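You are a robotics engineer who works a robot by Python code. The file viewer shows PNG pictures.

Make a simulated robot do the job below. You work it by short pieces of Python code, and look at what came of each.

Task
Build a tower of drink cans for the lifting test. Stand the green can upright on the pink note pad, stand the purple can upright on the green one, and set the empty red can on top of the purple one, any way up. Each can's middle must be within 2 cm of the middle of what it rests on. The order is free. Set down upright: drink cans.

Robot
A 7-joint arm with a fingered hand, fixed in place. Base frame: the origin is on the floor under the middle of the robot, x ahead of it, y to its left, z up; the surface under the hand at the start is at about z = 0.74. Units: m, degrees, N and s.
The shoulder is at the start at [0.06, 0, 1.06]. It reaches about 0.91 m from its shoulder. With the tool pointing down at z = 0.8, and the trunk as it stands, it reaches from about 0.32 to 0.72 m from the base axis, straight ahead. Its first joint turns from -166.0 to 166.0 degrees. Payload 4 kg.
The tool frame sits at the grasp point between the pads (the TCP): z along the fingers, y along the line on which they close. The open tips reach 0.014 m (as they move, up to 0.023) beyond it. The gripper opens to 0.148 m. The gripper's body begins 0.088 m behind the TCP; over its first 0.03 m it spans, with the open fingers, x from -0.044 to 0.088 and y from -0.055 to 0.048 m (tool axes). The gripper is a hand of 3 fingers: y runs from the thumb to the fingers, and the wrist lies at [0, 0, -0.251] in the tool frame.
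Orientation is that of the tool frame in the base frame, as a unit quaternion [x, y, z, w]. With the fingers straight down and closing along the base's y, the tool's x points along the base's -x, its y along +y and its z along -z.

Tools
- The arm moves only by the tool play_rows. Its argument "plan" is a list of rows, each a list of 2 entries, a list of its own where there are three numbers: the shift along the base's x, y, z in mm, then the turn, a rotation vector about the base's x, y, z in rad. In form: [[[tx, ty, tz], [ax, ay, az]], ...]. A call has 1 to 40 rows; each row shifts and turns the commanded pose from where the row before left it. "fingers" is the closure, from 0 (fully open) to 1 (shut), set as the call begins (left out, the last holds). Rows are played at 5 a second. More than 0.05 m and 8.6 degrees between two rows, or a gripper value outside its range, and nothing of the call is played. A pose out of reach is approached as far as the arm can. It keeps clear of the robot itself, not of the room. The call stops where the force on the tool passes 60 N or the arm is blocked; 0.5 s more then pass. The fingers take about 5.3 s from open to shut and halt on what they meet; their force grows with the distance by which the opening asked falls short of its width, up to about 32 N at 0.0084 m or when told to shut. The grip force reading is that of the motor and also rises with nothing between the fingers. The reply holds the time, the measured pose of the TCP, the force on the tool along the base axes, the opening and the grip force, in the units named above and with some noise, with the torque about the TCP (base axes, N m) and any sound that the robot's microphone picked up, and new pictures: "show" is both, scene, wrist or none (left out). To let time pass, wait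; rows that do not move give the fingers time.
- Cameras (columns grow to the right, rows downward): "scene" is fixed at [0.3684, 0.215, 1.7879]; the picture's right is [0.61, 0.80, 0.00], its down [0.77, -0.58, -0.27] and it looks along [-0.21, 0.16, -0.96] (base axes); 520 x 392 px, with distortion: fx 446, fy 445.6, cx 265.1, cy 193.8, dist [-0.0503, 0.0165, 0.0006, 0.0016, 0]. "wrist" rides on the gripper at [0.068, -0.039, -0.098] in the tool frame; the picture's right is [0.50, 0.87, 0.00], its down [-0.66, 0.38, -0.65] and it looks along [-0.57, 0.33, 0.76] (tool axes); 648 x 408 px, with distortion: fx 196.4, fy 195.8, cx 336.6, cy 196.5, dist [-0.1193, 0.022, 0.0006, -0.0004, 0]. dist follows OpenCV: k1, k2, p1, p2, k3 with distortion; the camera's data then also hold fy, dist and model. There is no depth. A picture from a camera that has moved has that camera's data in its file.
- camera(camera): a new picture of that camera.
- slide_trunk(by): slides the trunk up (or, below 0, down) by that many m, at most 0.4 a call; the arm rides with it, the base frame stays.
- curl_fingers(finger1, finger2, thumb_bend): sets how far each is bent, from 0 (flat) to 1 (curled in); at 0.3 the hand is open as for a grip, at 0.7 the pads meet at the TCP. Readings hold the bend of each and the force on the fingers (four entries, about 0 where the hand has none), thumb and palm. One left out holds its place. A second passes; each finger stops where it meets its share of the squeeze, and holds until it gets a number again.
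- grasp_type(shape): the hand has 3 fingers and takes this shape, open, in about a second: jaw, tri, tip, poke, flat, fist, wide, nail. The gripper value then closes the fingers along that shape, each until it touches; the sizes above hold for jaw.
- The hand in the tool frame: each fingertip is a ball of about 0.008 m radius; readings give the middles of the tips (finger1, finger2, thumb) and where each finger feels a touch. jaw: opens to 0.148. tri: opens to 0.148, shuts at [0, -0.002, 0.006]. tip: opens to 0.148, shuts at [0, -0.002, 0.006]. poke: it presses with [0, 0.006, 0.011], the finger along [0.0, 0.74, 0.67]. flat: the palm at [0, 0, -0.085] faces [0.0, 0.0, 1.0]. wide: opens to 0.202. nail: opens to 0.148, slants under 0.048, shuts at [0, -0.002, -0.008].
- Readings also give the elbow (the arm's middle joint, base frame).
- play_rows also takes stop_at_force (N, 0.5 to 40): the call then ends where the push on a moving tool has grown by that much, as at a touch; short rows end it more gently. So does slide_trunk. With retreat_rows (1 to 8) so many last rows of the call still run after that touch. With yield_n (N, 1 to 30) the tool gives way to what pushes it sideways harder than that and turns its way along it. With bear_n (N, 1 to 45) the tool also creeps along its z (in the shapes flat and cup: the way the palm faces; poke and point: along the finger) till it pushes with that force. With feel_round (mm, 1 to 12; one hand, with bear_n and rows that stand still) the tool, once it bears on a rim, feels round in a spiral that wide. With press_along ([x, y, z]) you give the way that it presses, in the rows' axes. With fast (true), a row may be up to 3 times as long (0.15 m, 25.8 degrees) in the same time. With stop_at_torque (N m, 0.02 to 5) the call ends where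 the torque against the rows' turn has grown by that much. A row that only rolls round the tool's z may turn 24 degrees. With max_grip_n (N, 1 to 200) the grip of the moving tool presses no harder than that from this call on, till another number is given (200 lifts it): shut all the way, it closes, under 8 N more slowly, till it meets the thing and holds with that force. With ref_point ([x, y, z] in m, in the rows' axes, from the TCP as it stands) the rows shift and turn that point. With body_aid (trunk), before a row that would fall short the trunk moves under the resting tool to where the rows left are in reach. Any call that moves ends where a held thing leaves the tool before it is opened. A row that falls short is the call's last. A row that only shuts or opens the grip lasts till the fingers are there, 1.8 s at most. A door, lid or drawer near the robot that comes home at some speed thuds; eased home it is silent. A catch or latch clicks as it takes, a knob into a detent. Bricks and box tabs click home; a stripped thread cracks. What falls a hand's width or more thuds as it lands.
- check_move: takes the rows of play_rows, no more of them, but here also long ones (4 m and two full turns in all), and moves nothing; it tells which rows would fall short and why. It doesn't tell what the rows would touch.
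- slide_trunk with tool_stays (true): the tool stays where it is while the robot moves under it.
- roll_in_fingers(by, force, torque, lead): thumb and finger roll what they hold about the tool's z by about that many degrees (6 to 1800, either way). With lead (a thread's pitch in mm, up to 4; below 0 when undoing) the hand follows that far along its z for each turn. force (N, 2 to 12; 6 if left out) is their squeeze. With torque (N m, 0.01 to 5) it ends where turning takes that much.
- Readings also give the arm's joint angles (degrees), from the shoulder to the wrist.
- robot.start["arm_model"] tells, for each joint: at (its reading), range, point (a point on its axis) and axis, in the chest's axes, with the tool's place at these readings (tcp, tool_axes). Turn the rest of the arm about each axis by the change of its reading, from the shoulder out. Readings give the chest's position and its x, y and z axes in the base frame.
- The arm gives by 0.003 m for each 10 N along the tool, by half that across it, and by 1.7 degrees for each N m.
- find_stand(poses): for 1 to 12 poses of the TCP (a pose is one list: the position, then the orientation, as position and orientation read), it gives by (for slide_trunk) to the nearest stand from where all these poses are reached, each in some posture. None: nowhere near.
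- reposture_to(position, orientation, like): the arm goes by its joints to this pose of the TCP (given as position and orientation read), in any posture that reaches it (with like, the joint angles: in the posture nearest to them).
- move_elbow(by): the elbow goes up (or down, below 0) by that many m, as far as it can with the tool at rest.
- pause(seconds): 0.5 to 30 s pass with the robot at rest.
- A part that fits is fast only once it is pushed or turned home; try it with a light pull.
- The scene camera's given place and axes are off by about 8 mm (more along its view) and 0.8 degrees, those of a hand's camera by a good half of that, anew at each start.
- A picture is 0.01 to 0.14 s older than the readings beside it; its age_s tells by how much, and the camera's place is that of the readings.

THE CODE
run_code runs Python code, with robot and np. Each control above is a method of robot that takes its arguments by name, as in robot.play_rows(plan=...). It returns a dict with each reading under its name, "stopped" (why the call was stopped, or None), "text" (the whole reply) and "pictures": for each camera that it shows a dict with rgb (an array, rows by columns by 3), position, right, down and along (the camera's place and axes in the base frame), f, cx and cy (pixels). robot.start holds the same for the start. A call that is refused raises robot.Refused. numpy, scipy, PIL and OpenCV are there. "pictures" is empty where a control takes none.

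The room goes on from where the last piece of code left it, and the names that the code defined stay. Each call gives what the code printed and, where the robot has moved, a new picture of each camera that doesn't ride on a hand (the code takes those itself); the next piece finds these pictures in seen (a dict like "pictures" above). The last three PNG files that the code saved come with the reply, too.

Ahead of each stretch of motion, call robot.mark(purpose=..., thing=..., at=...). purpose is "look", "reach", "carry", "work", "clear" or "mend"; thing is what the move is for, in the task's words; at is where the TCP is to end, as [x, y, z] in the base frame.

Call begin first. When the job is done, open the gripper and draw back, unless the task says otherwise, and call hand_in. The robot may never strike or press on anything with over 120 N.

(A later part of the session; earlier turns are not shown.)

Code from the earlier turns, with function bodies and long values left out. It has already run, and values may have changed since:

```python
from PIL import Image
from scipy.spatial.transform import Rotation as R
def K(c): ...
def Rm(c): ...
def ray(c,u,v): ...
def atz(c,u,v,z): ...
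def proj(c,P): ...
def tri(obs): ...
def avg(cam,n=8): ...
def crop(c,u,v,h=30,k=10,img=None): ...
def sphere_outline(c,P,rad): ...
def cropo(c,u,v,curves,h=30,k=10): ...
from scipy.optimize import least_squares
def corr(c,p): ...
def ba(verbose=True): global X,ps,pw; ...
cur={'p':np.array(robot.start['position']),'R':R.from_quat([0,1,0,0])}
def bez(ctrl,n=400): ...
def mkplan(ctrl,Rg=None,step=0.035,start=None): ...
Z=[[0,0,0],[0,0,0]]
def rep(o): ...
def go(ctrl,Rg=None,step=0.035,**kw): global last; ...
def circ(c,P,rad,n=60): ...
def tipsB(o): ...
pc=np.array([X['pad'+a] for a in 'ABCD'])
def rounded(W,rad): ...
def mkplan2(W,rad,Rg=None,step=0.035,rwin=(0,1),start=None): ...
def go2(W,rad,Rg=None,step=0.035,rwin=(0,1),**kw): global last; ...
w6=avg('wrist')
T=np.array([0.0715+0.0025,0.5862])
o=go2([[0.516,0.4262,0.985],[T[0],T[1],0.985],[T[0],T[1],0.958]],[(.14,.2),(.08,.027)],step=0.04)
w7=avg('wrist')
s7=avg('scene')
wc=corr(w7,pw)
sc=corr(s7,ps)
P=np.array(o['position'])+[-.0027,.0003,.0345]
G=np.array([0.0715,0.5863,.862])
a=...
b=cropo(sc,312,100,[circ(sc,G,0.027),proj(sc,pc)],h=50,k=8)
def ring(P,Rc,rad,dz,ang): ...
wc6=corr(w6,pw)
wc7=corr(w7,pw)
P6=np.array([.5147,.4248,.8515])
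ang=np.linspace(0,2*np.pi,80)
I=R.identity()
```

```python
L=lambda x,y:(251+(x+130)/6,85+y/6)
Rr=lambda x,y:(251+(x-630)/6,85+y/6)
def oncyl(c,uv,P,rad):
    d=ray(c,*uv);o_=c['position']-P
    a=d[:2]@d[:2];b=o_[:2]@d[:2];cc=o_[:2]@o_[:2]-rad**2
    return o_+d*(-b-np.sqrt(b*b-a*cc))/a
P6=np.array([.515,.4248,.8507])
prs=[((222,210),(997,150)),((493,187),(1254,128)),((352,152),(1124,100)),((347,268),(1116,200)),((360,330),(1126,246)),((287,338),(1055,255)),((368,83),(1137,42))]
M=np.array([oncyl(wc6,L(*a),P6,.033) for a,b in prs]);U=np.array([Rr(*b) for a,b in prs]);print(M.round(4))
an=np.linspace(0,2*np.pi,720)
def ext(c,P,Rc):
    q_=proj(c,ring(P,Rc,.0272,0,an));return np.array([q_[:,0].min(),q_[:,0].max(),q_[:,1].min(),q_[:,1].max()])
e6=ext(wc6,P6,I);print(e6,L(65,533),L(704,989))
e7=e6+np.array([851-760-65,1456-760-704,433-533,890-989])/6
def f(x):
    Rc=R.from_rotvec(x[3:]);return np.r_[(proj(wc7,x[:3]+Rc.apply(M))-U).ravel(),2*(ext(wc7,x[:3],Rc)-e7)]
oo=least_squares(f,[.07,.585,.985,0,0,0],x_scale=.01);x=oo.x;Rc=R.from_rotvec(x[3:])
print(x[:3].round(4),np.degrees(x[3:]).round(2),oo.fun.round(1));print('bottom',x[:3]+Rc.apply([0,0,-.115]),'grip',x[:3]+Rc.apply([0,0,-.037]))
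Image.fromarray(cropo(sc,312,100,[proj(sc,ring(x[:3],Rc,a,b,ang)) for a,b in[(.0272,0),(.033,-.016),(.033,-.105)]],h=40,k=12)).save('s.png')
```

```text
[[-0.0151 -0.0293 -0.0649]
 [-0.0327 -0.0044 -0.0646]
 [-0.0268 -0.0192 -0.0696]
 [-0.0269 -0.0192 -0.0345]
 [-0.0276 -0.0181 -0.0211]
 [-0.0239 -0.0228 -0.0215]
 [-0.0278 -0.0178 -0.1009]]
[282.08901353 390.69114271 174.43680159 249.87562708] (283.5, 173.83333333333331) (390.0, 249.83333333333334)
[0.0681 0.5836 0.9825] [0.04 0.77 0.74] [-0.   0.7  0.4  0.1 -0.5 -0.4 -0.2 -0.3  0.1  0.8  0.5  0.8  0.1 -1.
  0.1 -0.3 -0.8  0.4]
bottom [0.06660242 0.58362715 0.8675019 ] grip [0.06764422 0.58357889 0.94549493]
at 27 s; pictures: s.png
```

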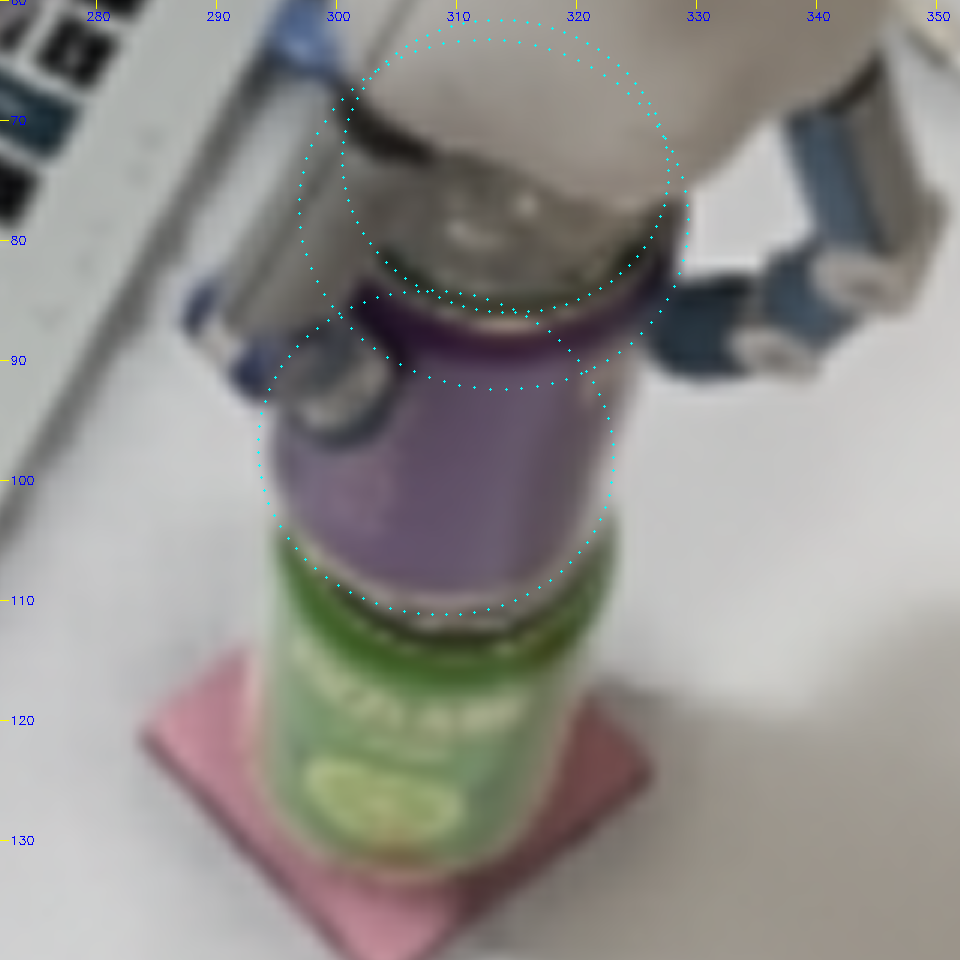

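```python
robot.mark(purpose='carry',thing='purple can',at=[0.0775,0.587,0.950])
plan=[[[2.0,1.2,-.8],[0,0,0]],[[1.6,.9,-1.2],[0,0,0]]]+[[[0,0,-1.2],[0,0,0]]]*12
o=robot.play_rows(plan=plan,stop_at_force=3);rep(o)
r8=o;w8=avg('wrist',4);s8=avg('scene',4)
Image.fromarray(np.hstack([crop(w8,336,150,100,4),crop(s8,312,100,40,10)])).save('s.png')
```

```text
t: 29.1
position: [0.0783, 0.5866, 0.9539]
orientation: [0.0, 1.0, 0.0, 0.0]
wrist_force: [-0.2, 1.5, -1.6]
torque: [0.05, 0.01, 0.0]
opening: 0.0598
grasp_force: 16.0
shape: jaw
bend: [0.51, 0.58, 0.53]
finger forces: [15.3, 10.5, 0.0, 0.0, 14.4, 0.1]
fingertips: [[0.038, 0.0222, 0.0064], [-0.0274, 0.016, 0.0061], [0.0, -0.0384, 0.0051]]
touch: [[0.0338, 0.0192, 0.006], [-0.0219, 0.0136, 0.0061], [0.0006, -0.0333, 0.005]]
joint angles: [-79.3, 47.2, 17.5, 61.3, -13.4, 73.2, 5.3]
joints allow a turn about the tool's z of: [190.0, -190.0]
trunk travel left (down, up): [-0.496, 0.094]
stopped in row 8: the force on the tool changed by as much as was asked; the commanded pose now lies on the row's line, as far along as the tool got
at 29 s; pictures: scene, s.png
```

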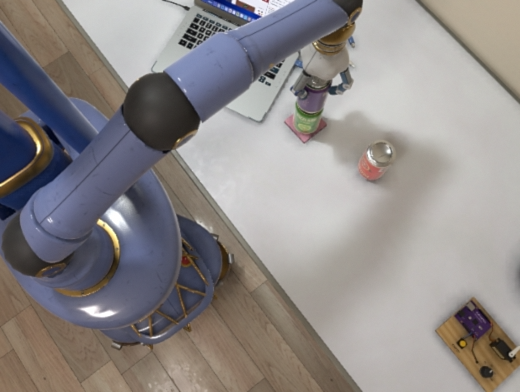

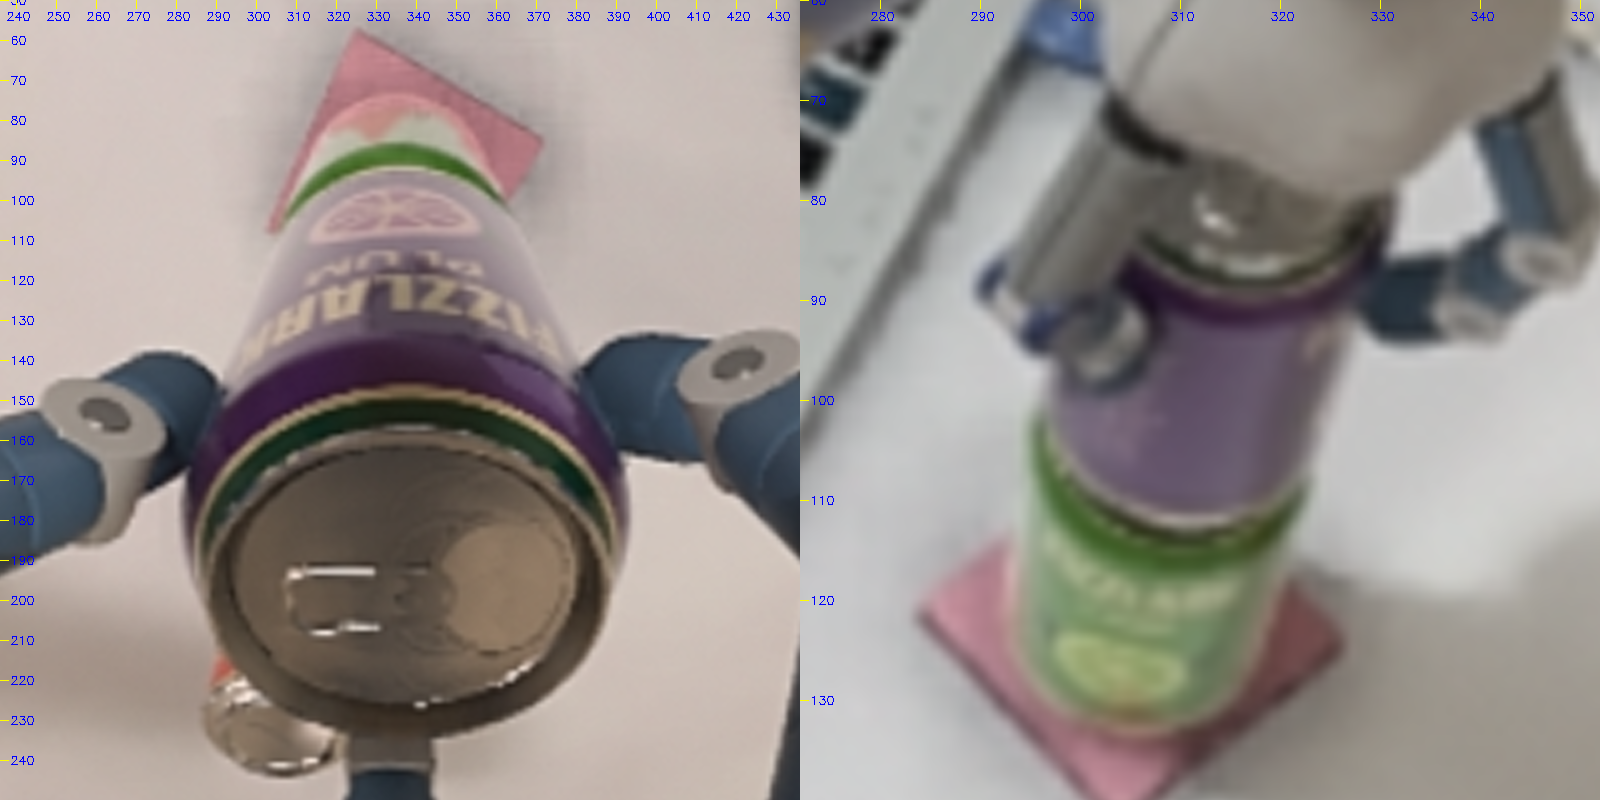

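```python
s8=avg('scene',10);w8=avg('wrist',10)
sc=corr(s8,ps);wc=corr(w8,pw)
G=np.array([0.0712,0.5863,.8615]);Pp=np.array([0.0712,0.5863,.979])
a2=np.linspace(0,2*np.pi,50)
def rings(c,P,ls=[(.0272,0),(.0325,-.016),(.0325,-.103)],Rc=I): return [proj(c,ring(P,Rc,a,b,a2)) for a,b in ls]
Image.fromarray(np.hstack([cropo(wc,336,100,rings(wc,G)[1:]+rings(wc,Pp)[1:],h=45,k=9),cropo(sc,311,103,rings(sc,G)[1:]+rings(sc,Pp),h=27,k=15)])).save('s.png')
Image.fromarray(cropo(wc,336,170,rings(wc,Pp),h=85,k=5)).save('w.png')
```

```text
at 29 s; pictures: s.png, w.png
```

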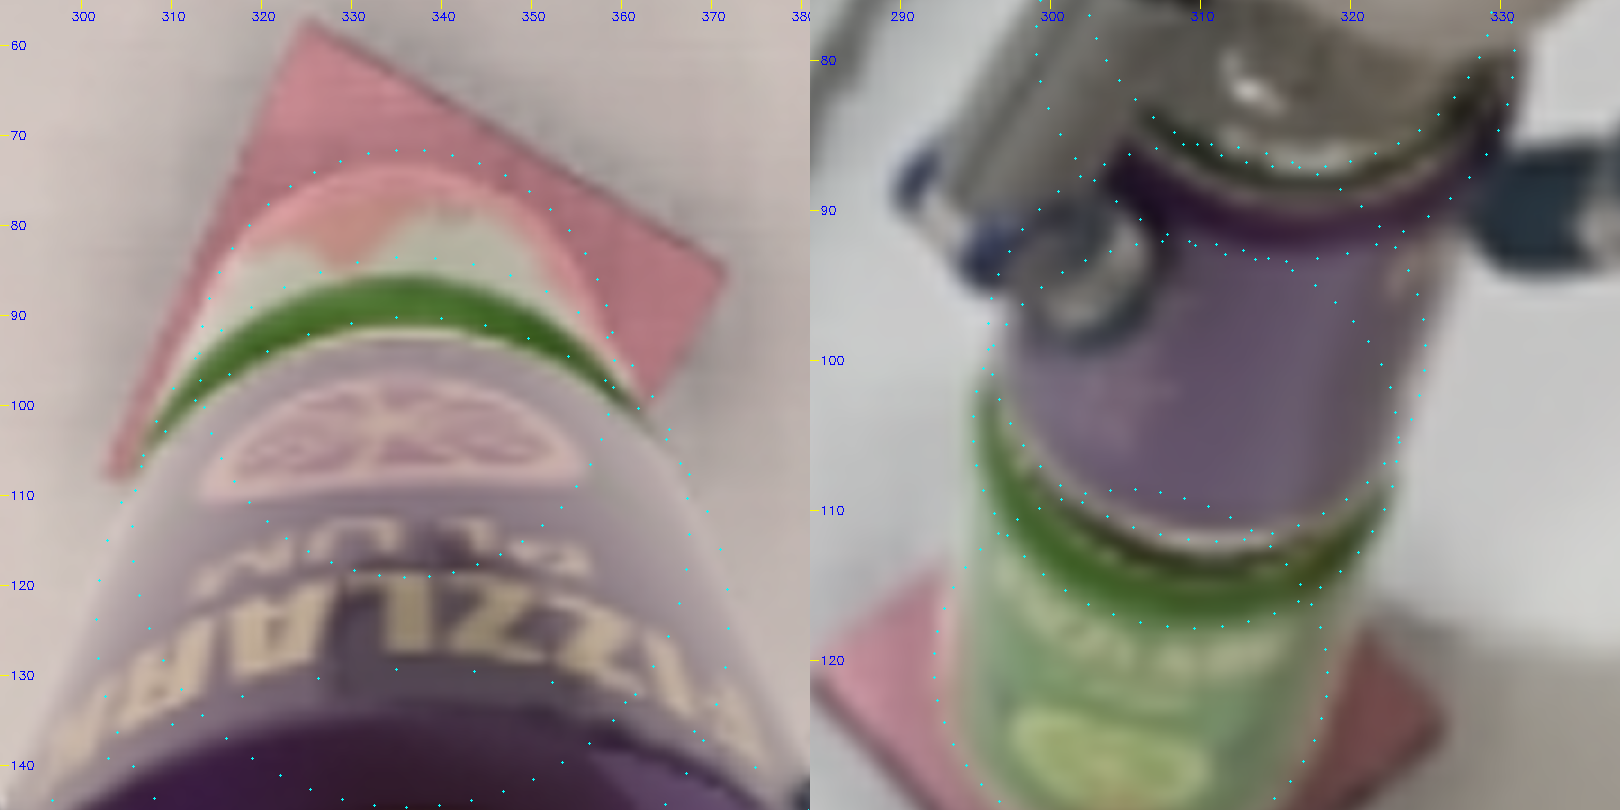

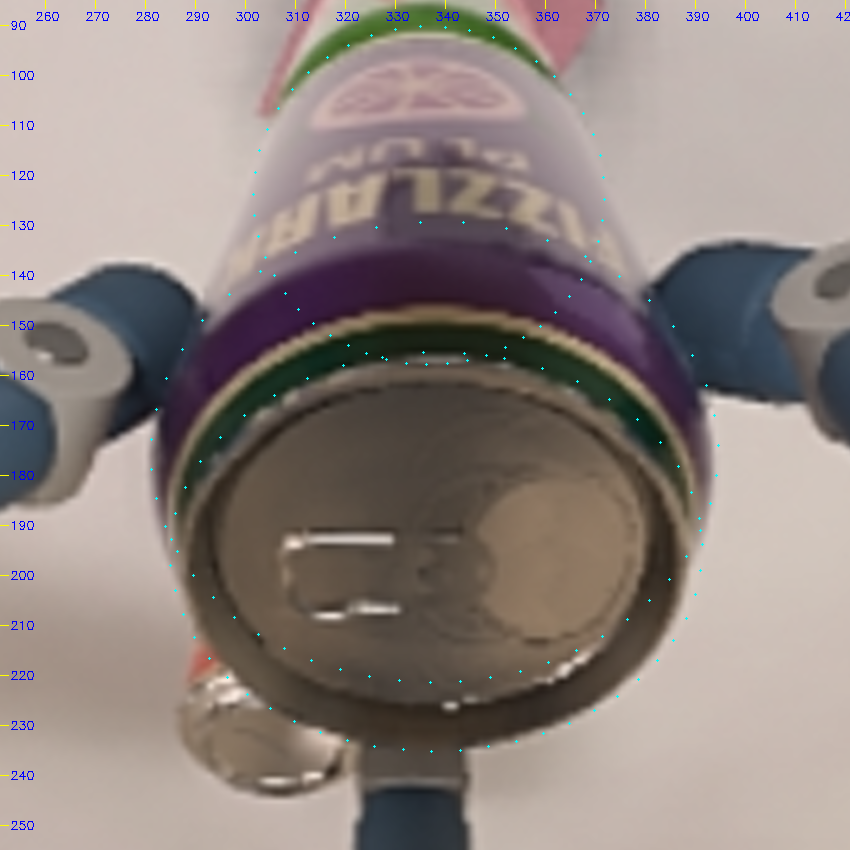

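```python
robot.mark(purpose='clear',thing='purple can',at=[0.075,0.5866,1.01])
o=robot.play_rows(plan=[Z],fingers=0.25,show='wrist');rep(o)
r9=o;w9=avg('wrist',4);s9=avg('scene',4);sc=corr(s9,ps);wc=corr(w9,pw)
Image.fromarray(np.hstack([cropo(wc,336,150,rings(wc,Pp)+[circ(wc,X['red'],.024)],100,4),cropo(sc,312,100,rings(sc,G)[1:]+rings(sc,Pp),40,10)])).save('s.png')
cur['p']=np.array(o['position']);RD=X['red']
for tilt in (6,8,10):
    Rg=R.from_rotvec(np.radians(tilt)*np.array([.97,-.243,0]))*R.from_quat([0,1,0,0])
    plan,P=mkplan2([[0.073,0.586,1.035],[0.215,0.605,1.03],[RD[0],RD[1],0.90]],[(.035,.04),(.06,.06)],Rg,step=0.035,rwin=(.2,.7))
    ex=np.array([P[-1],[RD[0],RD[1],.815],[RD[0],RD[1],.87],[.2,.585,1.085],[.071,.586,1.085],[.071,.586,1.055],[.071,.586,1.135],[.071,.48,1.17]])
    print(tilt,len(plan),robot.check_move(plan=plan+[[(d*1000).tolist(),[0,0,0]] for d in np.diff(ex,axis=0)])['text'])
```

```text
t: 30.8
position: [0.0782, 0.5856, 0.9537]
orientation: [0.0, 1.0, 0.0, 0.0]
wrist_force: [-0.6, -0.1, 0.1]
mean force: [-0.09, 0.26, -0.29]
torque: [-0.01, -0.02, 0.0]
opening: 0.1118
grasp_force: 0.0
shape: jaw
bend: [0.4, 0.4, 0.4]
finger forces: [0.1, 0.0, 0.0, 0.0, 0.0, 0.1]
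fingertips: [[0.056, 0.0314, 0.0071], [-0.055, 0.0319, 0.0063], [0.0003, -0.0637, 0.0068]]
joint angles: [-79.3, 47.2, 17.5, 61.5, -13.3, 73.1, 5.4]
joints allow a turn about the tool's z of: [190.0, -190.0]
trunk travel left (down, up): [-0.496, 0.094]
6 15 every row is in reach
fingertips at the last pose, as now bent (base frame): [[0.016, 0.514, 1.165], [0.126, 0.514, 1.168], [0.071, 0.418, 1.157]]
8 15 every row is in reach
fingertips at the last pose, as now bent (base frame): [[0.016, 0.514, 1.166], [0.126, 0.514, 1.169], [0.072, 0.419, 1.154]]
10 15 every row is in reach
fingertips at the last pose, as now bent (base frame): [[0.016, 0.514, 1.166], [0.126, 0.514, 1.171], [0.072, 0.419, 1.152]]
at 31 s; pictures: scene, s.png
```

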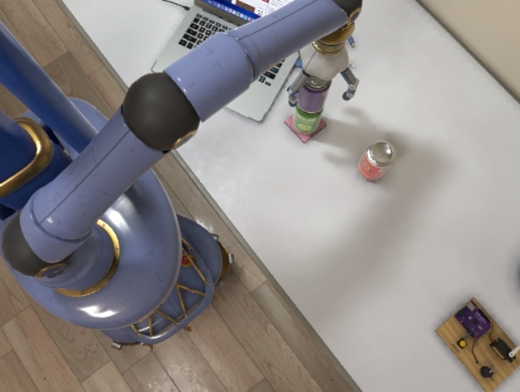

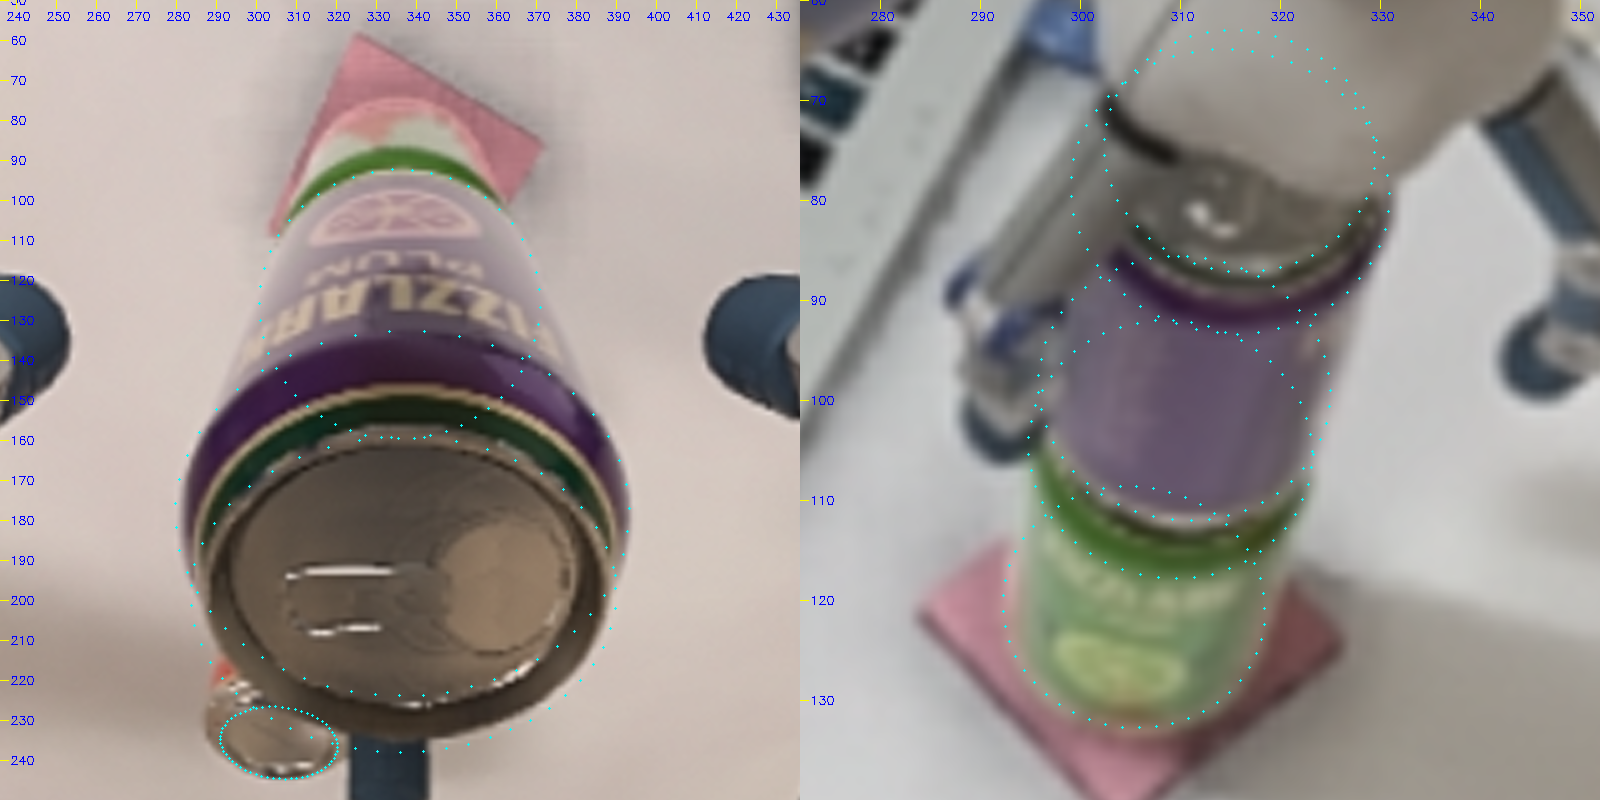

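```python
Rg=R.from_rotvec(np.radians(7)*np.array([.97,-.243,0]))*R.from_quat([0,1,0,0])
W=[[0.075,0.586,1.035],[0.225,0.608,1.028],[RD[0],RD[1],0.895]];rad=[(.035,.04),(.05,.06)]
plan,P=mkplan2(W,rad,Rg,step=0.033,rwin=(.25,.7))
Rc_=cur['R'];cl=[]
for i,row in enumerate(plan):
    Rc_=R.from_rotvec(row[1])*Rc_;t_=Rc_.apply(o['fingertips'])+P[i+1]
    dr=np.linalg.norm(t_[:,:2]-[.0705,.5863],axis=1)-.033;dz=t_[:,2]-.979
    cl.append(np.min(np.hypot(np.maximum(dr,0),np.maximum(dz,0)))-.009)
print(np.round(cl,3));assert min(cl)>.011
robot.mark(purpose='reach',thing='red can',at=[RD[0],RD[1],0.817])
o=go2(W,rad,Rg,step=0.033,rwin=(.25,.7))
r10=o;w10=avg('wrist');s10=avg('scene');sc=corr(s10,ps);wc=corr(w10,pw)
Image.fromarray(np.hstack([cropo(wc,330,135,rings(wc,RD,[(.024,0),(.033,-.011),(.033,-.1)])+[proj(wc,RD)],50,8),cropo(sc,312,100,rings(sc,G)[1:]+rings(sc,Pp),40,10)])).save('s.png')
Image.fromarray(w10['rgb']).resize((1296,816),Image.BICUBIC).save('w.png')
```

```text
[0.015 0.016 0.016 0.025 0.037 0.039 0.04  0.05  0.066 0.079 0.09  0.098
 0.105 0.111 0.114 0.116]
t: 34.3
position: [0.2594, 0.6413, 0.8941]
orientation: [-0.001, 0.998, 0.059, 0.015]
wrist_force: [-0.1, 0.1, -0.5]
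torque: [0.03, -0.02, 0.04]
opening: 0.1116
grasp_force: 0.0
shape: jaw
bend: [0.4, 0.4, 0.4]
finger forces: [0.1, 0.0, 0.0, 0.0, 0.0, 0.0]
fingertips: [[0.056, 0.0314, 0.0071], [-0.0552, 0.0307, 0.0058], [0.0003, -0.0637, 0.0068]]
joint angles: [-67.4, 64.1, 15.8, 39.3, -14.7, 70.9, -12.6]
joints allow a turn about the tool's z of: [200.0, -170.0]
trunk travel left (down, up): [-0.496, 0.094]
at 34 s; pictures: scene, s.png, w.png
```

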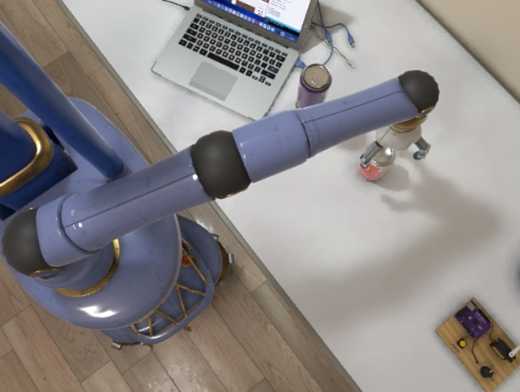

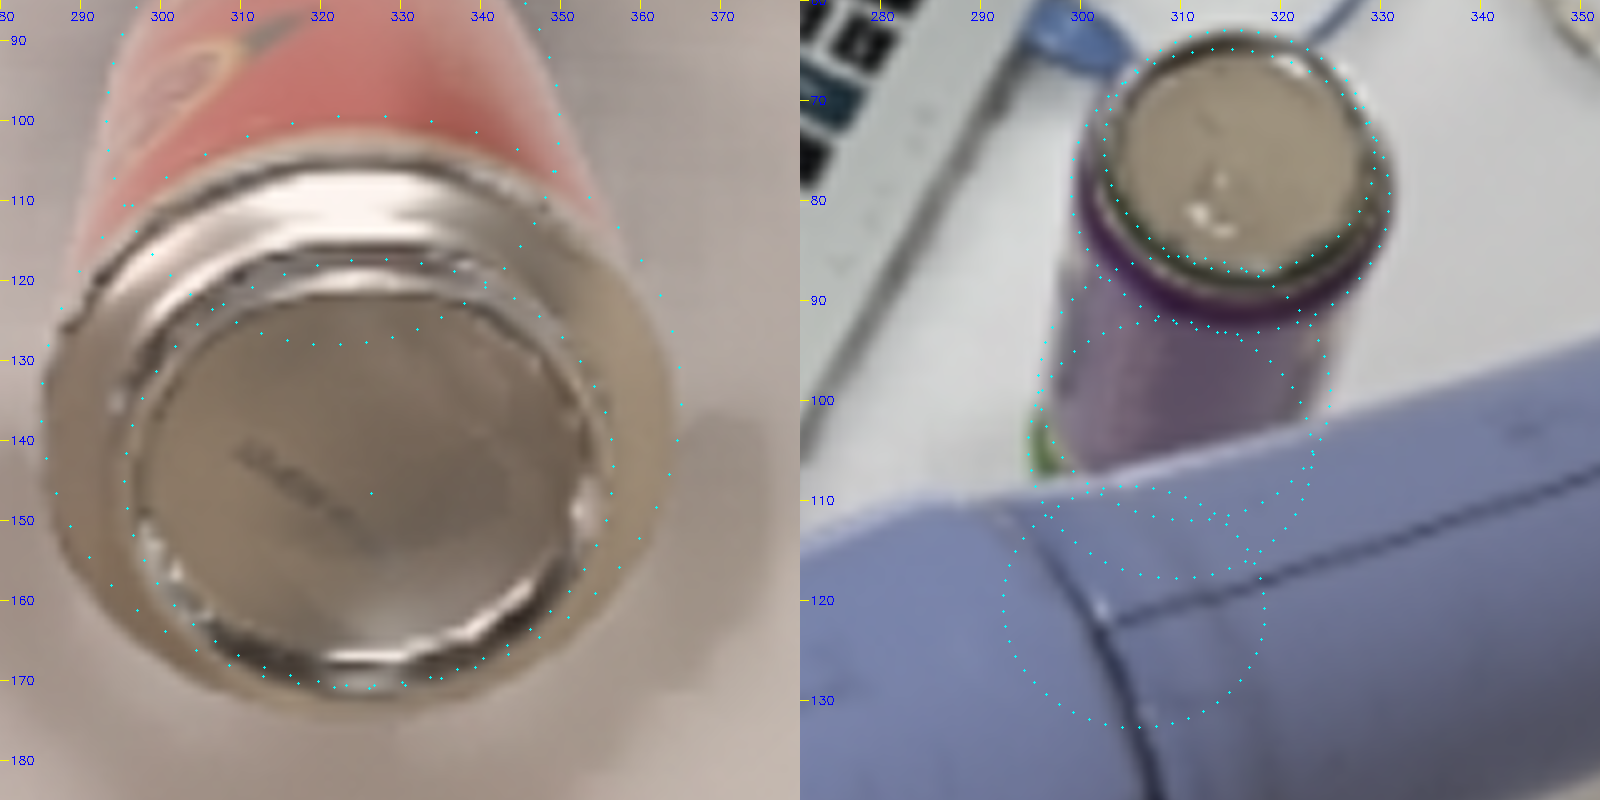

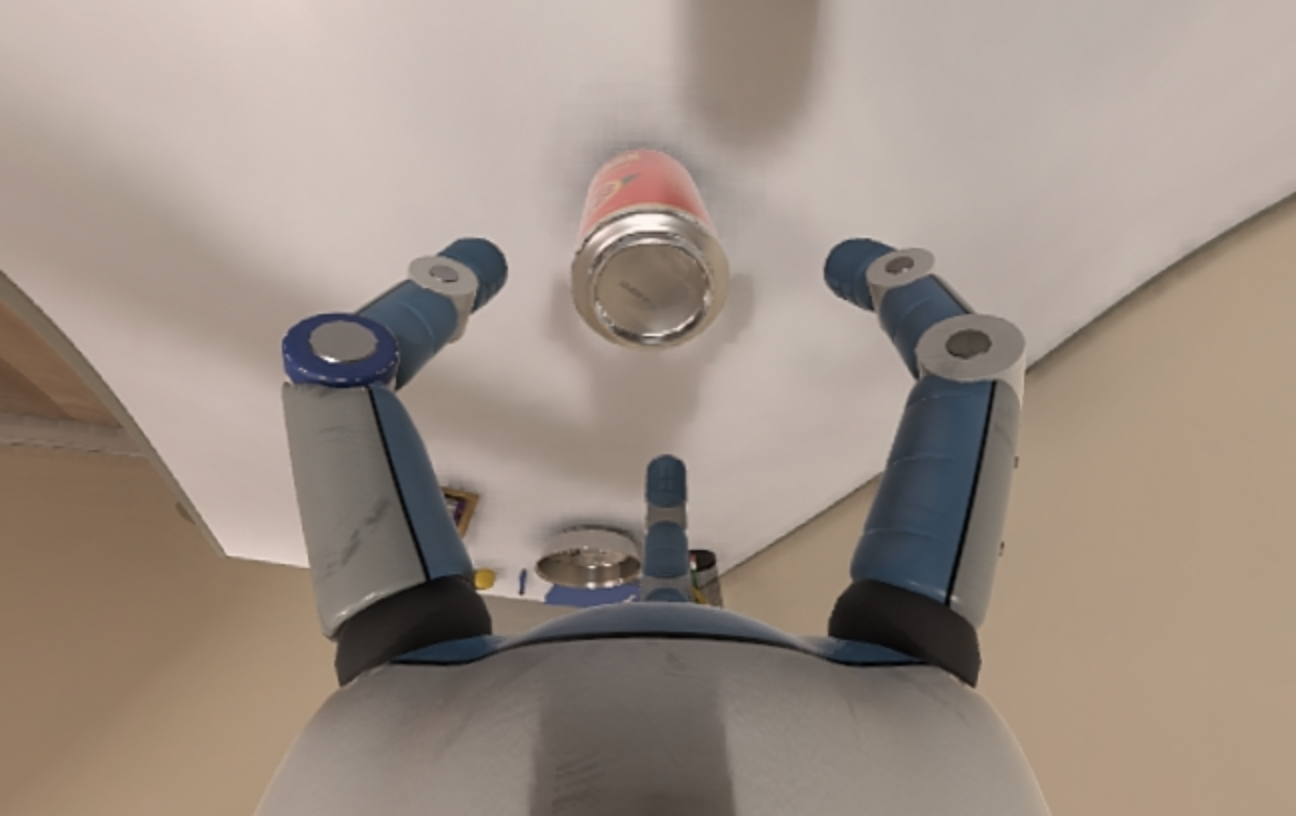

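```python
robot.mark(purpose='reach',thing='red can',at=[0.2598,0.6378,0.814])
o=go([[0.2595,0.636,0.8155]],step=0.03,fingers=0.42)
o=robot.play_rows(plan=[Z],fingers=1.0,max_grip_n=4);rep(o)
r11=o;w11=avg('wrist');wc=corr(w11,pw)
RL=[(.024,0),(.0325,-.011),(.0325,-.1)]
Image.fromarray(cropo(wc,334,178,rings(wc,np.array([.26,.6383,.852]),RL),h=100,k=5)).save('w.png')
```

```text
t: 35.6
position: [0.26, 0.6361, 0.8145]
orientation: [-0.001, 0.998, 0.06, 0.015]
wrist_force: [0.4, -0.1, 0.2]
torque: [0.02, 0.02, -0.04]
opening: 0.0862
grasp_force: 0.0
shape: jaw
bend: [0.47, 0.47, 0.46]
finger forces: [0.0, 0.0, 0.0, 0.1, 0.1, 0.1]
fingertips: [[0.0429, 0.0256, 0.0062], [-0.0431, 0.0247, 0.0055], [0.0, -0.0512, 0.0056]]
joint angles: [-66.7, 68.0, 15.0, 45.7, -15.3, 60.7, -11.8]
joints allow a turn about the tool's z of: [200.0, -170.0]
trunk travel left (down, up): [-0.496, 0.094]
t: 37.0
position: [0.2599, 0.6362, 0.8147]
orientation: [-0.001, 0.998, 0.06, 0.015]
wrist_force: [-1.0, 0.0, -0.3]
mean force: [0.01, -0.01, 0.06]
torque: [-0.01, -0.04, -0.04]
opening: 0.063
grasp_force: 3.3
shape: jaw
bend: [0.53, 0.54, 0.53]
finger forces: [3.4, 3.4, 0.1, 0.1, 3.1, 0.1]
fingertips: [[0.0337, 0.0192, 0.0062], [-0.0332, 0.0191, 0.0056], [0.0005, -0.0402, 0.0059]]
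touch: [[0.0294, 0.0152, 0.0058], [-0.0273, 0.0169, 0.005], [-0.0013, -0.0346, 0.0077]]
joint angles: [-66.7, 67.9, 15.0, 45.7, -15.3, 60.7, -11.8]
joints allow a turn about the tool's z of: [200.0, -170.0]
trunk travel left (down, up): [-0.496, 0.094]
at 37 s; pictures: scene, w.png
```

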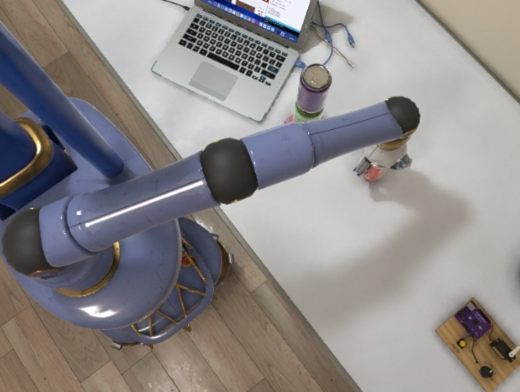

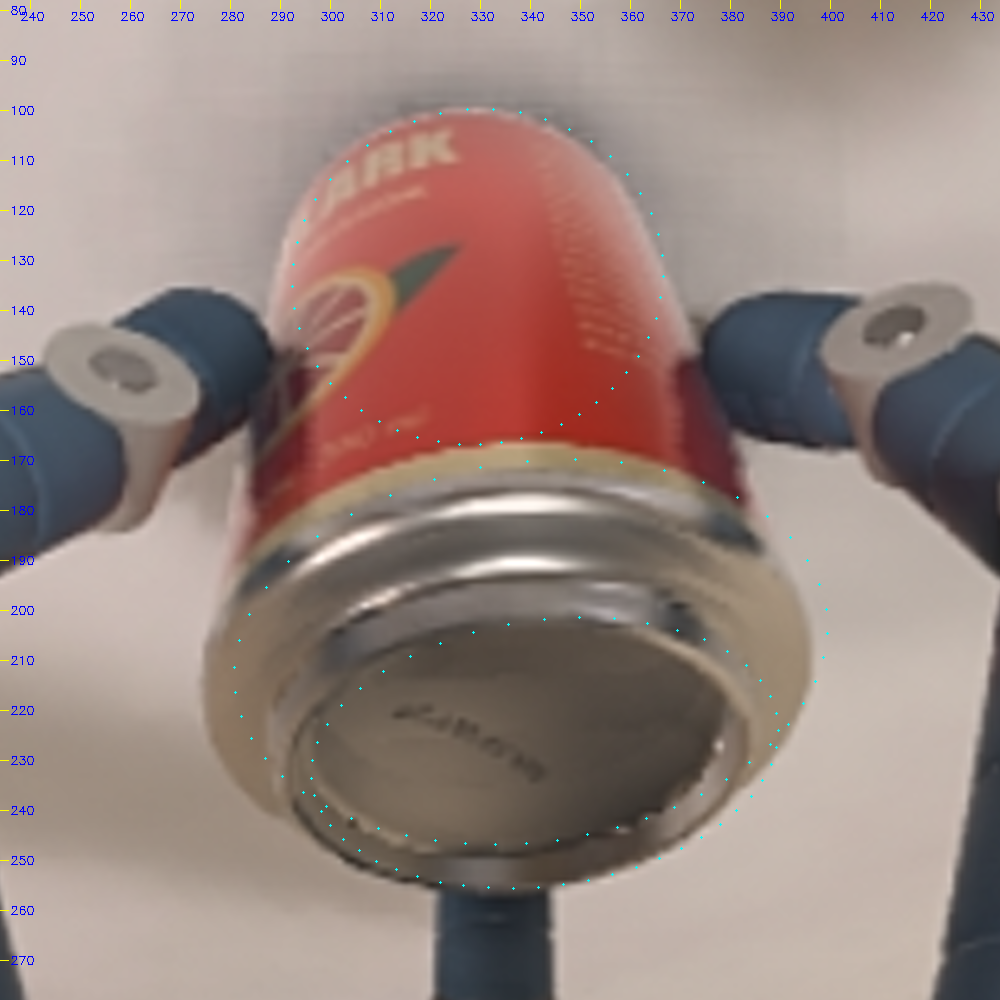

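```python
T=np.array([0.0706,0.5866])
W=[[0.2595,0.636,0.88],[0.205,0.592,1.097],[T[0],T[1],1.097],[T[0],T[1],1.074]];rad=[(.04,.06),(.06,.06),(.05,.023)]
plan,P=mkplan2(W,rad,step=0.035);ck=robot.check_move(plan=plan)['text'];print(ck);assert 'every row' in ck
robot.mark(purpose='carry',thing='red can',at=[T[0],T[1],1.057])
o=go2(W,rad,step=0.035)
r12=o;w12=avg('wrist');s12=avg('scene');wc=corr(w12,pw);sc=corr(s12,ps)
Pr=np.array(o['position'])+[0,0,.0373]
Image.fromarray(np.hstack([crop(w11,334,178,95,5)[:,100:850],cropo(wc,334,178,rings(wc,Pr,RL),h=95,k=5)[:,100:850]])).save('w.png')
Image.fromarray(np.hstack([cropo(sc,318,72,rings(sc,Pr,RL)+rings(sc,Pp)[:2],50,8),cropo(wc,328,95,rings(wc,Pp)[1:2]+rings(wc,Pr,RL)[2:],50,8)])).save('s.png')
```

```text
every row is in reach
fingertips at the last pose, as now bent (base frame): [[0.037, 0.608, 1.068], [0.104, 0.607, 1.07], [0.071, 0.549, 1.063]]
t: 41.1
position: [0.0698, 0.5877, 1.073]
orientation: [-0.001, 0.998, 0.059, 0.016]
wrist_force: [0.6, -0.4, -0.3]
torque: [0.0, -0.03, -0.01]
opening: 0.0632
grasp_force: 3.9
shape: jaw
bend: [0.54, 0.54, 0.52]
finger forces: [3.2, 3.4, 0.0, 0.1, 3.5, 0.1]
fingertips: [[0.0337, 0.0192, 0.0062], [-0.0332, 0.0191, 0.0056], [0.0005, -0.0402, 0.0059]]
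touch: [[0.0295, 0.0154, 0.0052], [-0.0275, 0.0168, 0.0054], [-0.0003, -0.0335, 0.0055]]
joint angles: [-80.6, 38.2, 18.1, 56.2, -13.5, 80.4, 5.7]
joints allow a turn about the tool's z of: [180.0, -190.0]
trunk travel left (down, up): [-0.496, 0.094]
at 41 s; pictures: scene, w.png, s.png
```

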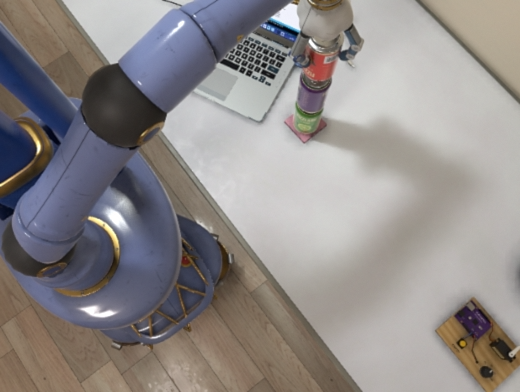

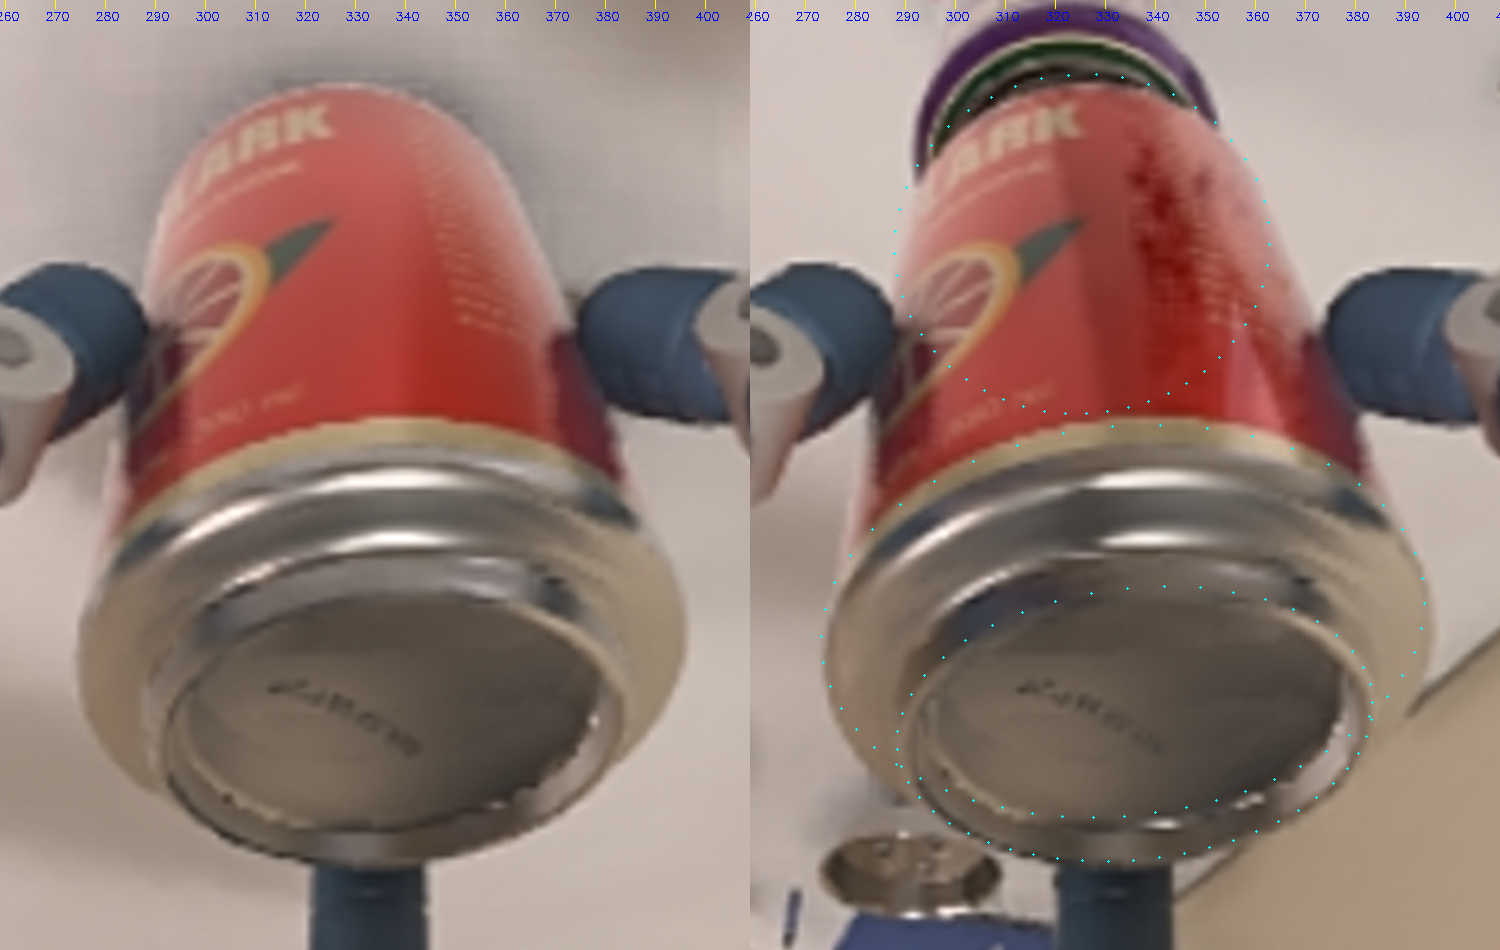

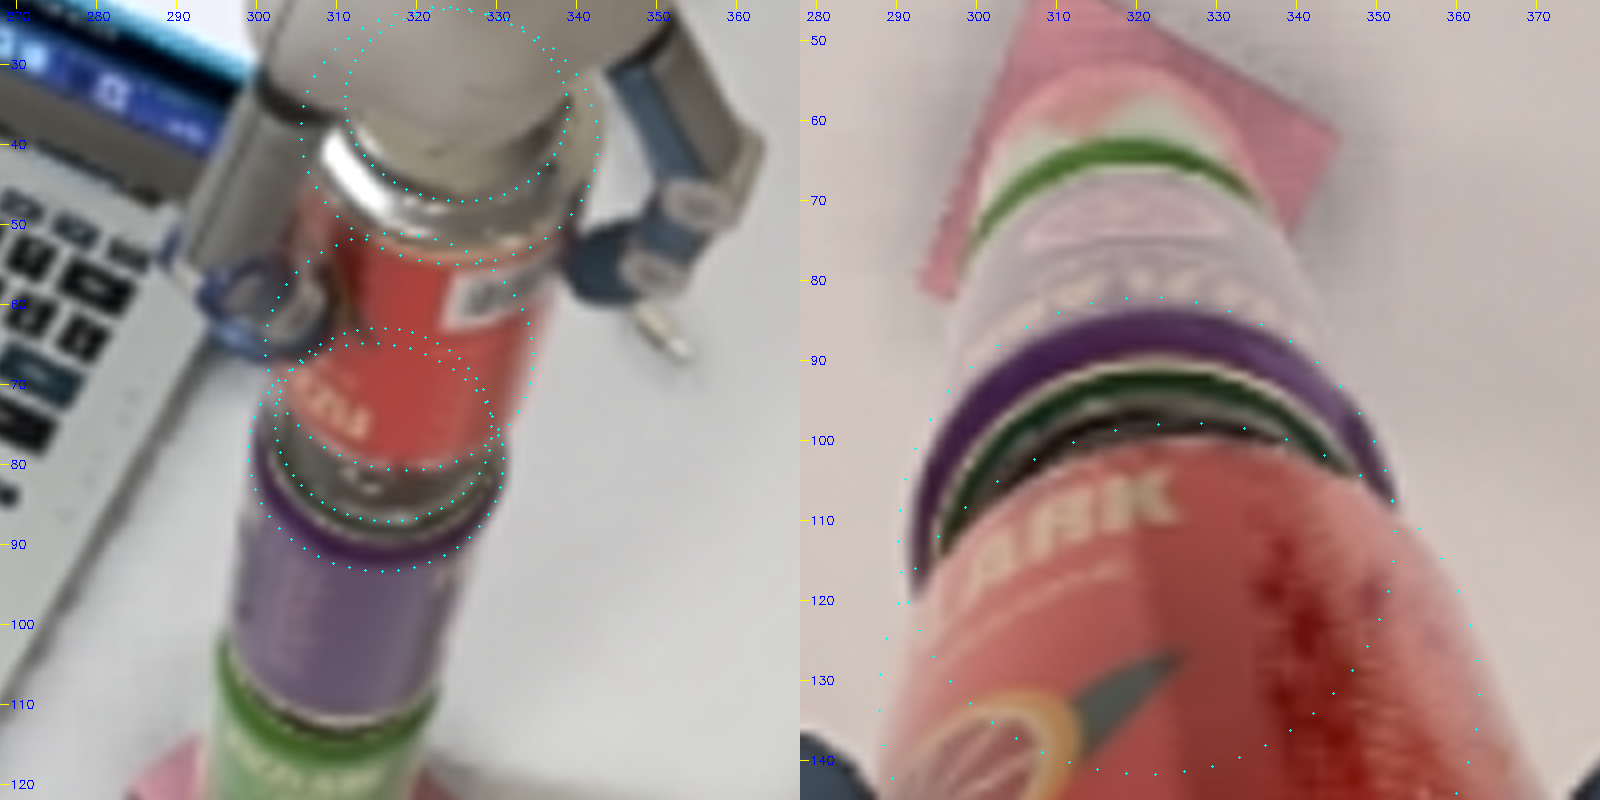

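```python
robot.mark(purpose='carry',thing='red can',at=[0.0708,0.5857,1.057])
plan=[[[.5,-1,-4],[0,0,0]],[[.4,-.8,-4],[0,0,0]],[[0,0,-3],[0,0,0]],[[0,0,-1.5],[0,0,0]]]+[[[0,0,-.9],[0,0,0]]]*11
o=robot.play_rows(plan=plan,stop_at_force=1.5);rep(o)
r13=o;w13=avg('wrist');s13=avg('scene');wc=corr(w13,pw);sc=corr(s13,ps)
Pr=np.array([Pp[0],Pp[1],o['position'][2]+.0373])
Image.fromarray(np.hstack([cropo(sc,318,72,rings(sc,Pr,RL)+rings(sc,Pp)[1:2],50,8),cropo(wc,330,160,rings(wc,Pp)[1:2]+rings(wc,Pr,RL),100,4)])).save('s.png')
```

```text
t: 44.3
position: [0.0708, 0.5867, 1.0551]
orientation: [0.0, 0.998, 0.06, 0.014]
wrist_force: [0.7, 0.6, 1.6]
torque: [0.03, -0.01, 0.0]
opening: 0.0632
grasp_force: 4.3
shape: jaw
bend: [0.54, 0.54, 0.52]
finger forces: [3.4, 3.6, 0.1, 0.1, 3.2, 0.0]
fingertips: [[0.0329, 0.0189, 0.0056], [-0.0332, 0.0191, 0.0056], [0.0005, -0.0402, 0.0059]]
touch: [[0.0285, 0.0151, 0.005], [-0.0278, 0.0157, 0.0047], [0.0001, -0.0334, 0.0058]]
joint angles: [-80.0, 37.8, 18.1, 60.3, -13.5, 76.8, 6.0]
joints allow a turn about the tool's z of: [180.0, -190.0]
trunk travel left (down, up): [-0.496, 0.094]
stopped in row 14: the force on the tool changed by as much as was asked; the commanded pose now lies on the row's line, as far along as the tool got
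at 44 s; pictures: scene, s.png
```

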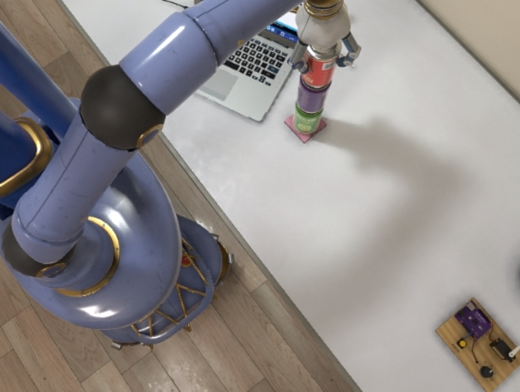

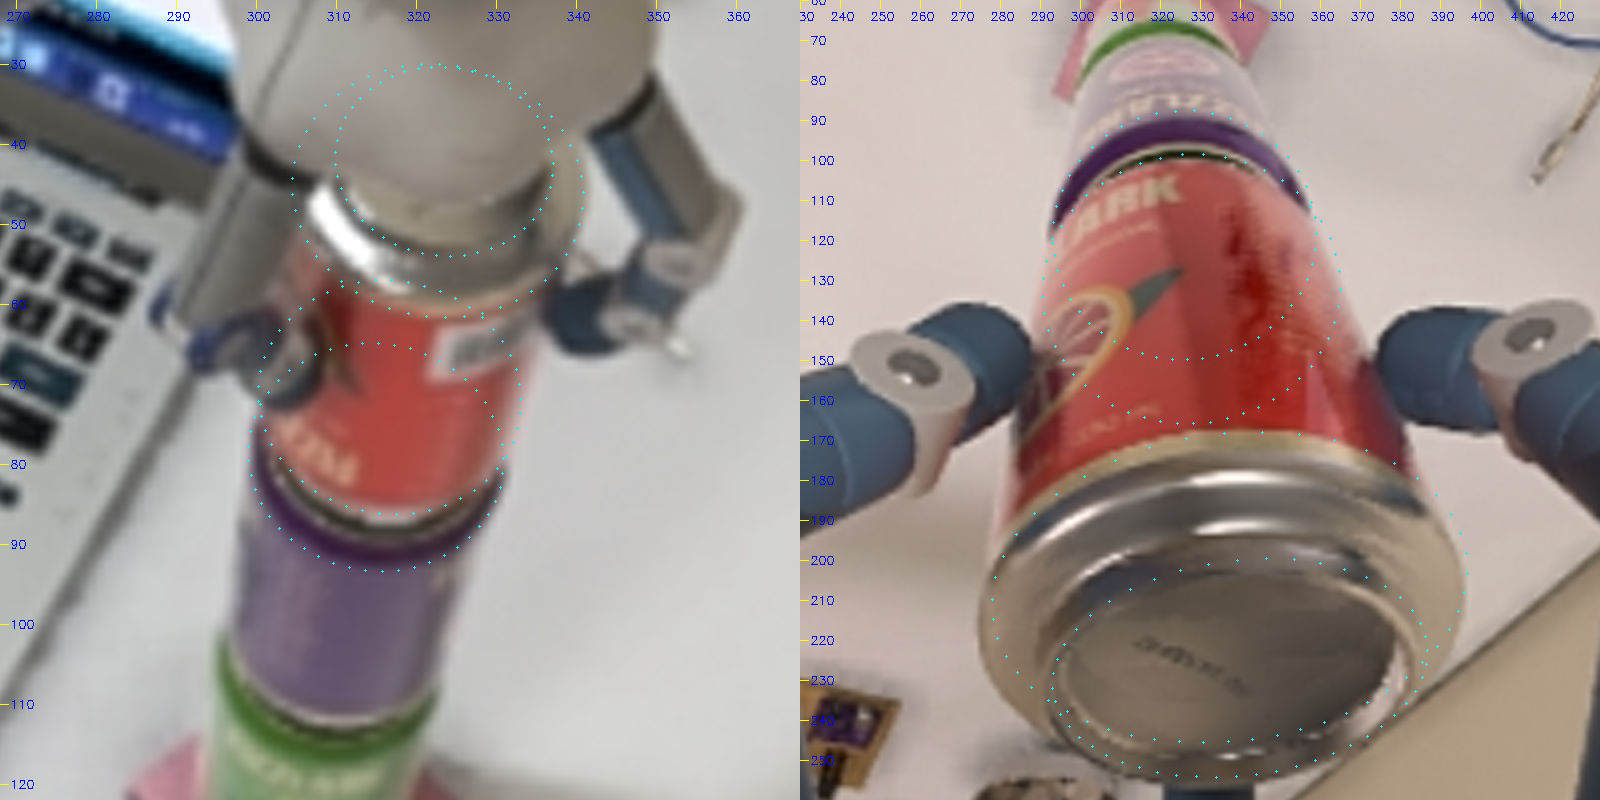

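```python
robot.mark(purpose='clear',thing='red can',at=[0.01,0.43,1.16])
o=robot.play_rows(plan=[Z],fingers=0.2);rep(o)
w14=avg('wrist',4);s14=avg('scene',4);wc=corr(w14,pw);sc=corr(s14,ps)
Image.fromarray(np.hstack([cropo(sc,318,72,rings(sc,Pr,RL)+rings(sc,Pp)[1:2],50,8),cropo(wc,330,160,rings(wc,Pp)[1:2]+rings(wc,Pr,RL),100,4)])).save('s.png')
cur['p']=np.array(o['position'])
W=[[0.0705,0.582,1.152],[0.01,0.43,1.16]];rad=[(.035,.05)]
plan,P=mkplan2(W,rad,step=0.033);print(robot.check_move(plan=plan)['text']);print(P.round(3))
```

```text
t: 46.1
position: [0.0708, 0.5868, 1.0548]
orientation: [0.0, 0.998, 0.06, 0.014]
wrist_force: [-0.2, 0.3, 0.3]
mean force: [-0.13, -0.22, 0.42]
torque: [0.04, 0.02, 0.0]
opening: 0.1168
grasp_force: 0.1
shape: jaw
bend: [0.38, 0.38, 0.39]
finger forces: [0.0, 0.1, 0.1, 0.0, 0.0, 0.1]
fingertips: [[0.0579, 0.0327, 0.0059], [-0.0578, 0.0341, 0.0061], [-0.0007, -0.0673, 0.0063]]
joint angles: [-80.0, 37.7, 18.1, 60.4, -13.5, 76.7, 6.1]
joints allow a turn about the tool's z of: [180.0, -190.0]
trunk travel left (down, up): [-0.496, 0.094]
every row is in reach
fingertips at the last pose, as now bent (base frame): [[-0.047, 0.463, 1.155], [0.069, 0.464, 1.159], [0.011, 0.364, 1.145]]
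[[0.071 0.587 1.055]
 [0.071 0.587 1.06 ]
 [0.071 0.586 1.073]
 [0.071 0.585 1.093]
 [0.071 0.584 1.119]
 [0.066 0.571 1.144]
 [0.056 0.545 1.154]
 [0.044 0.516 1.155]
 [0.034 0.489 1.157]
 [0.024 0.466 1.158]
 [0.017 0.447 1.159]
 [0.012 0.435 1.16 ]
 [0.01  0.43  1.16 ]]
at 46 s; pictures: scene, s.png
```

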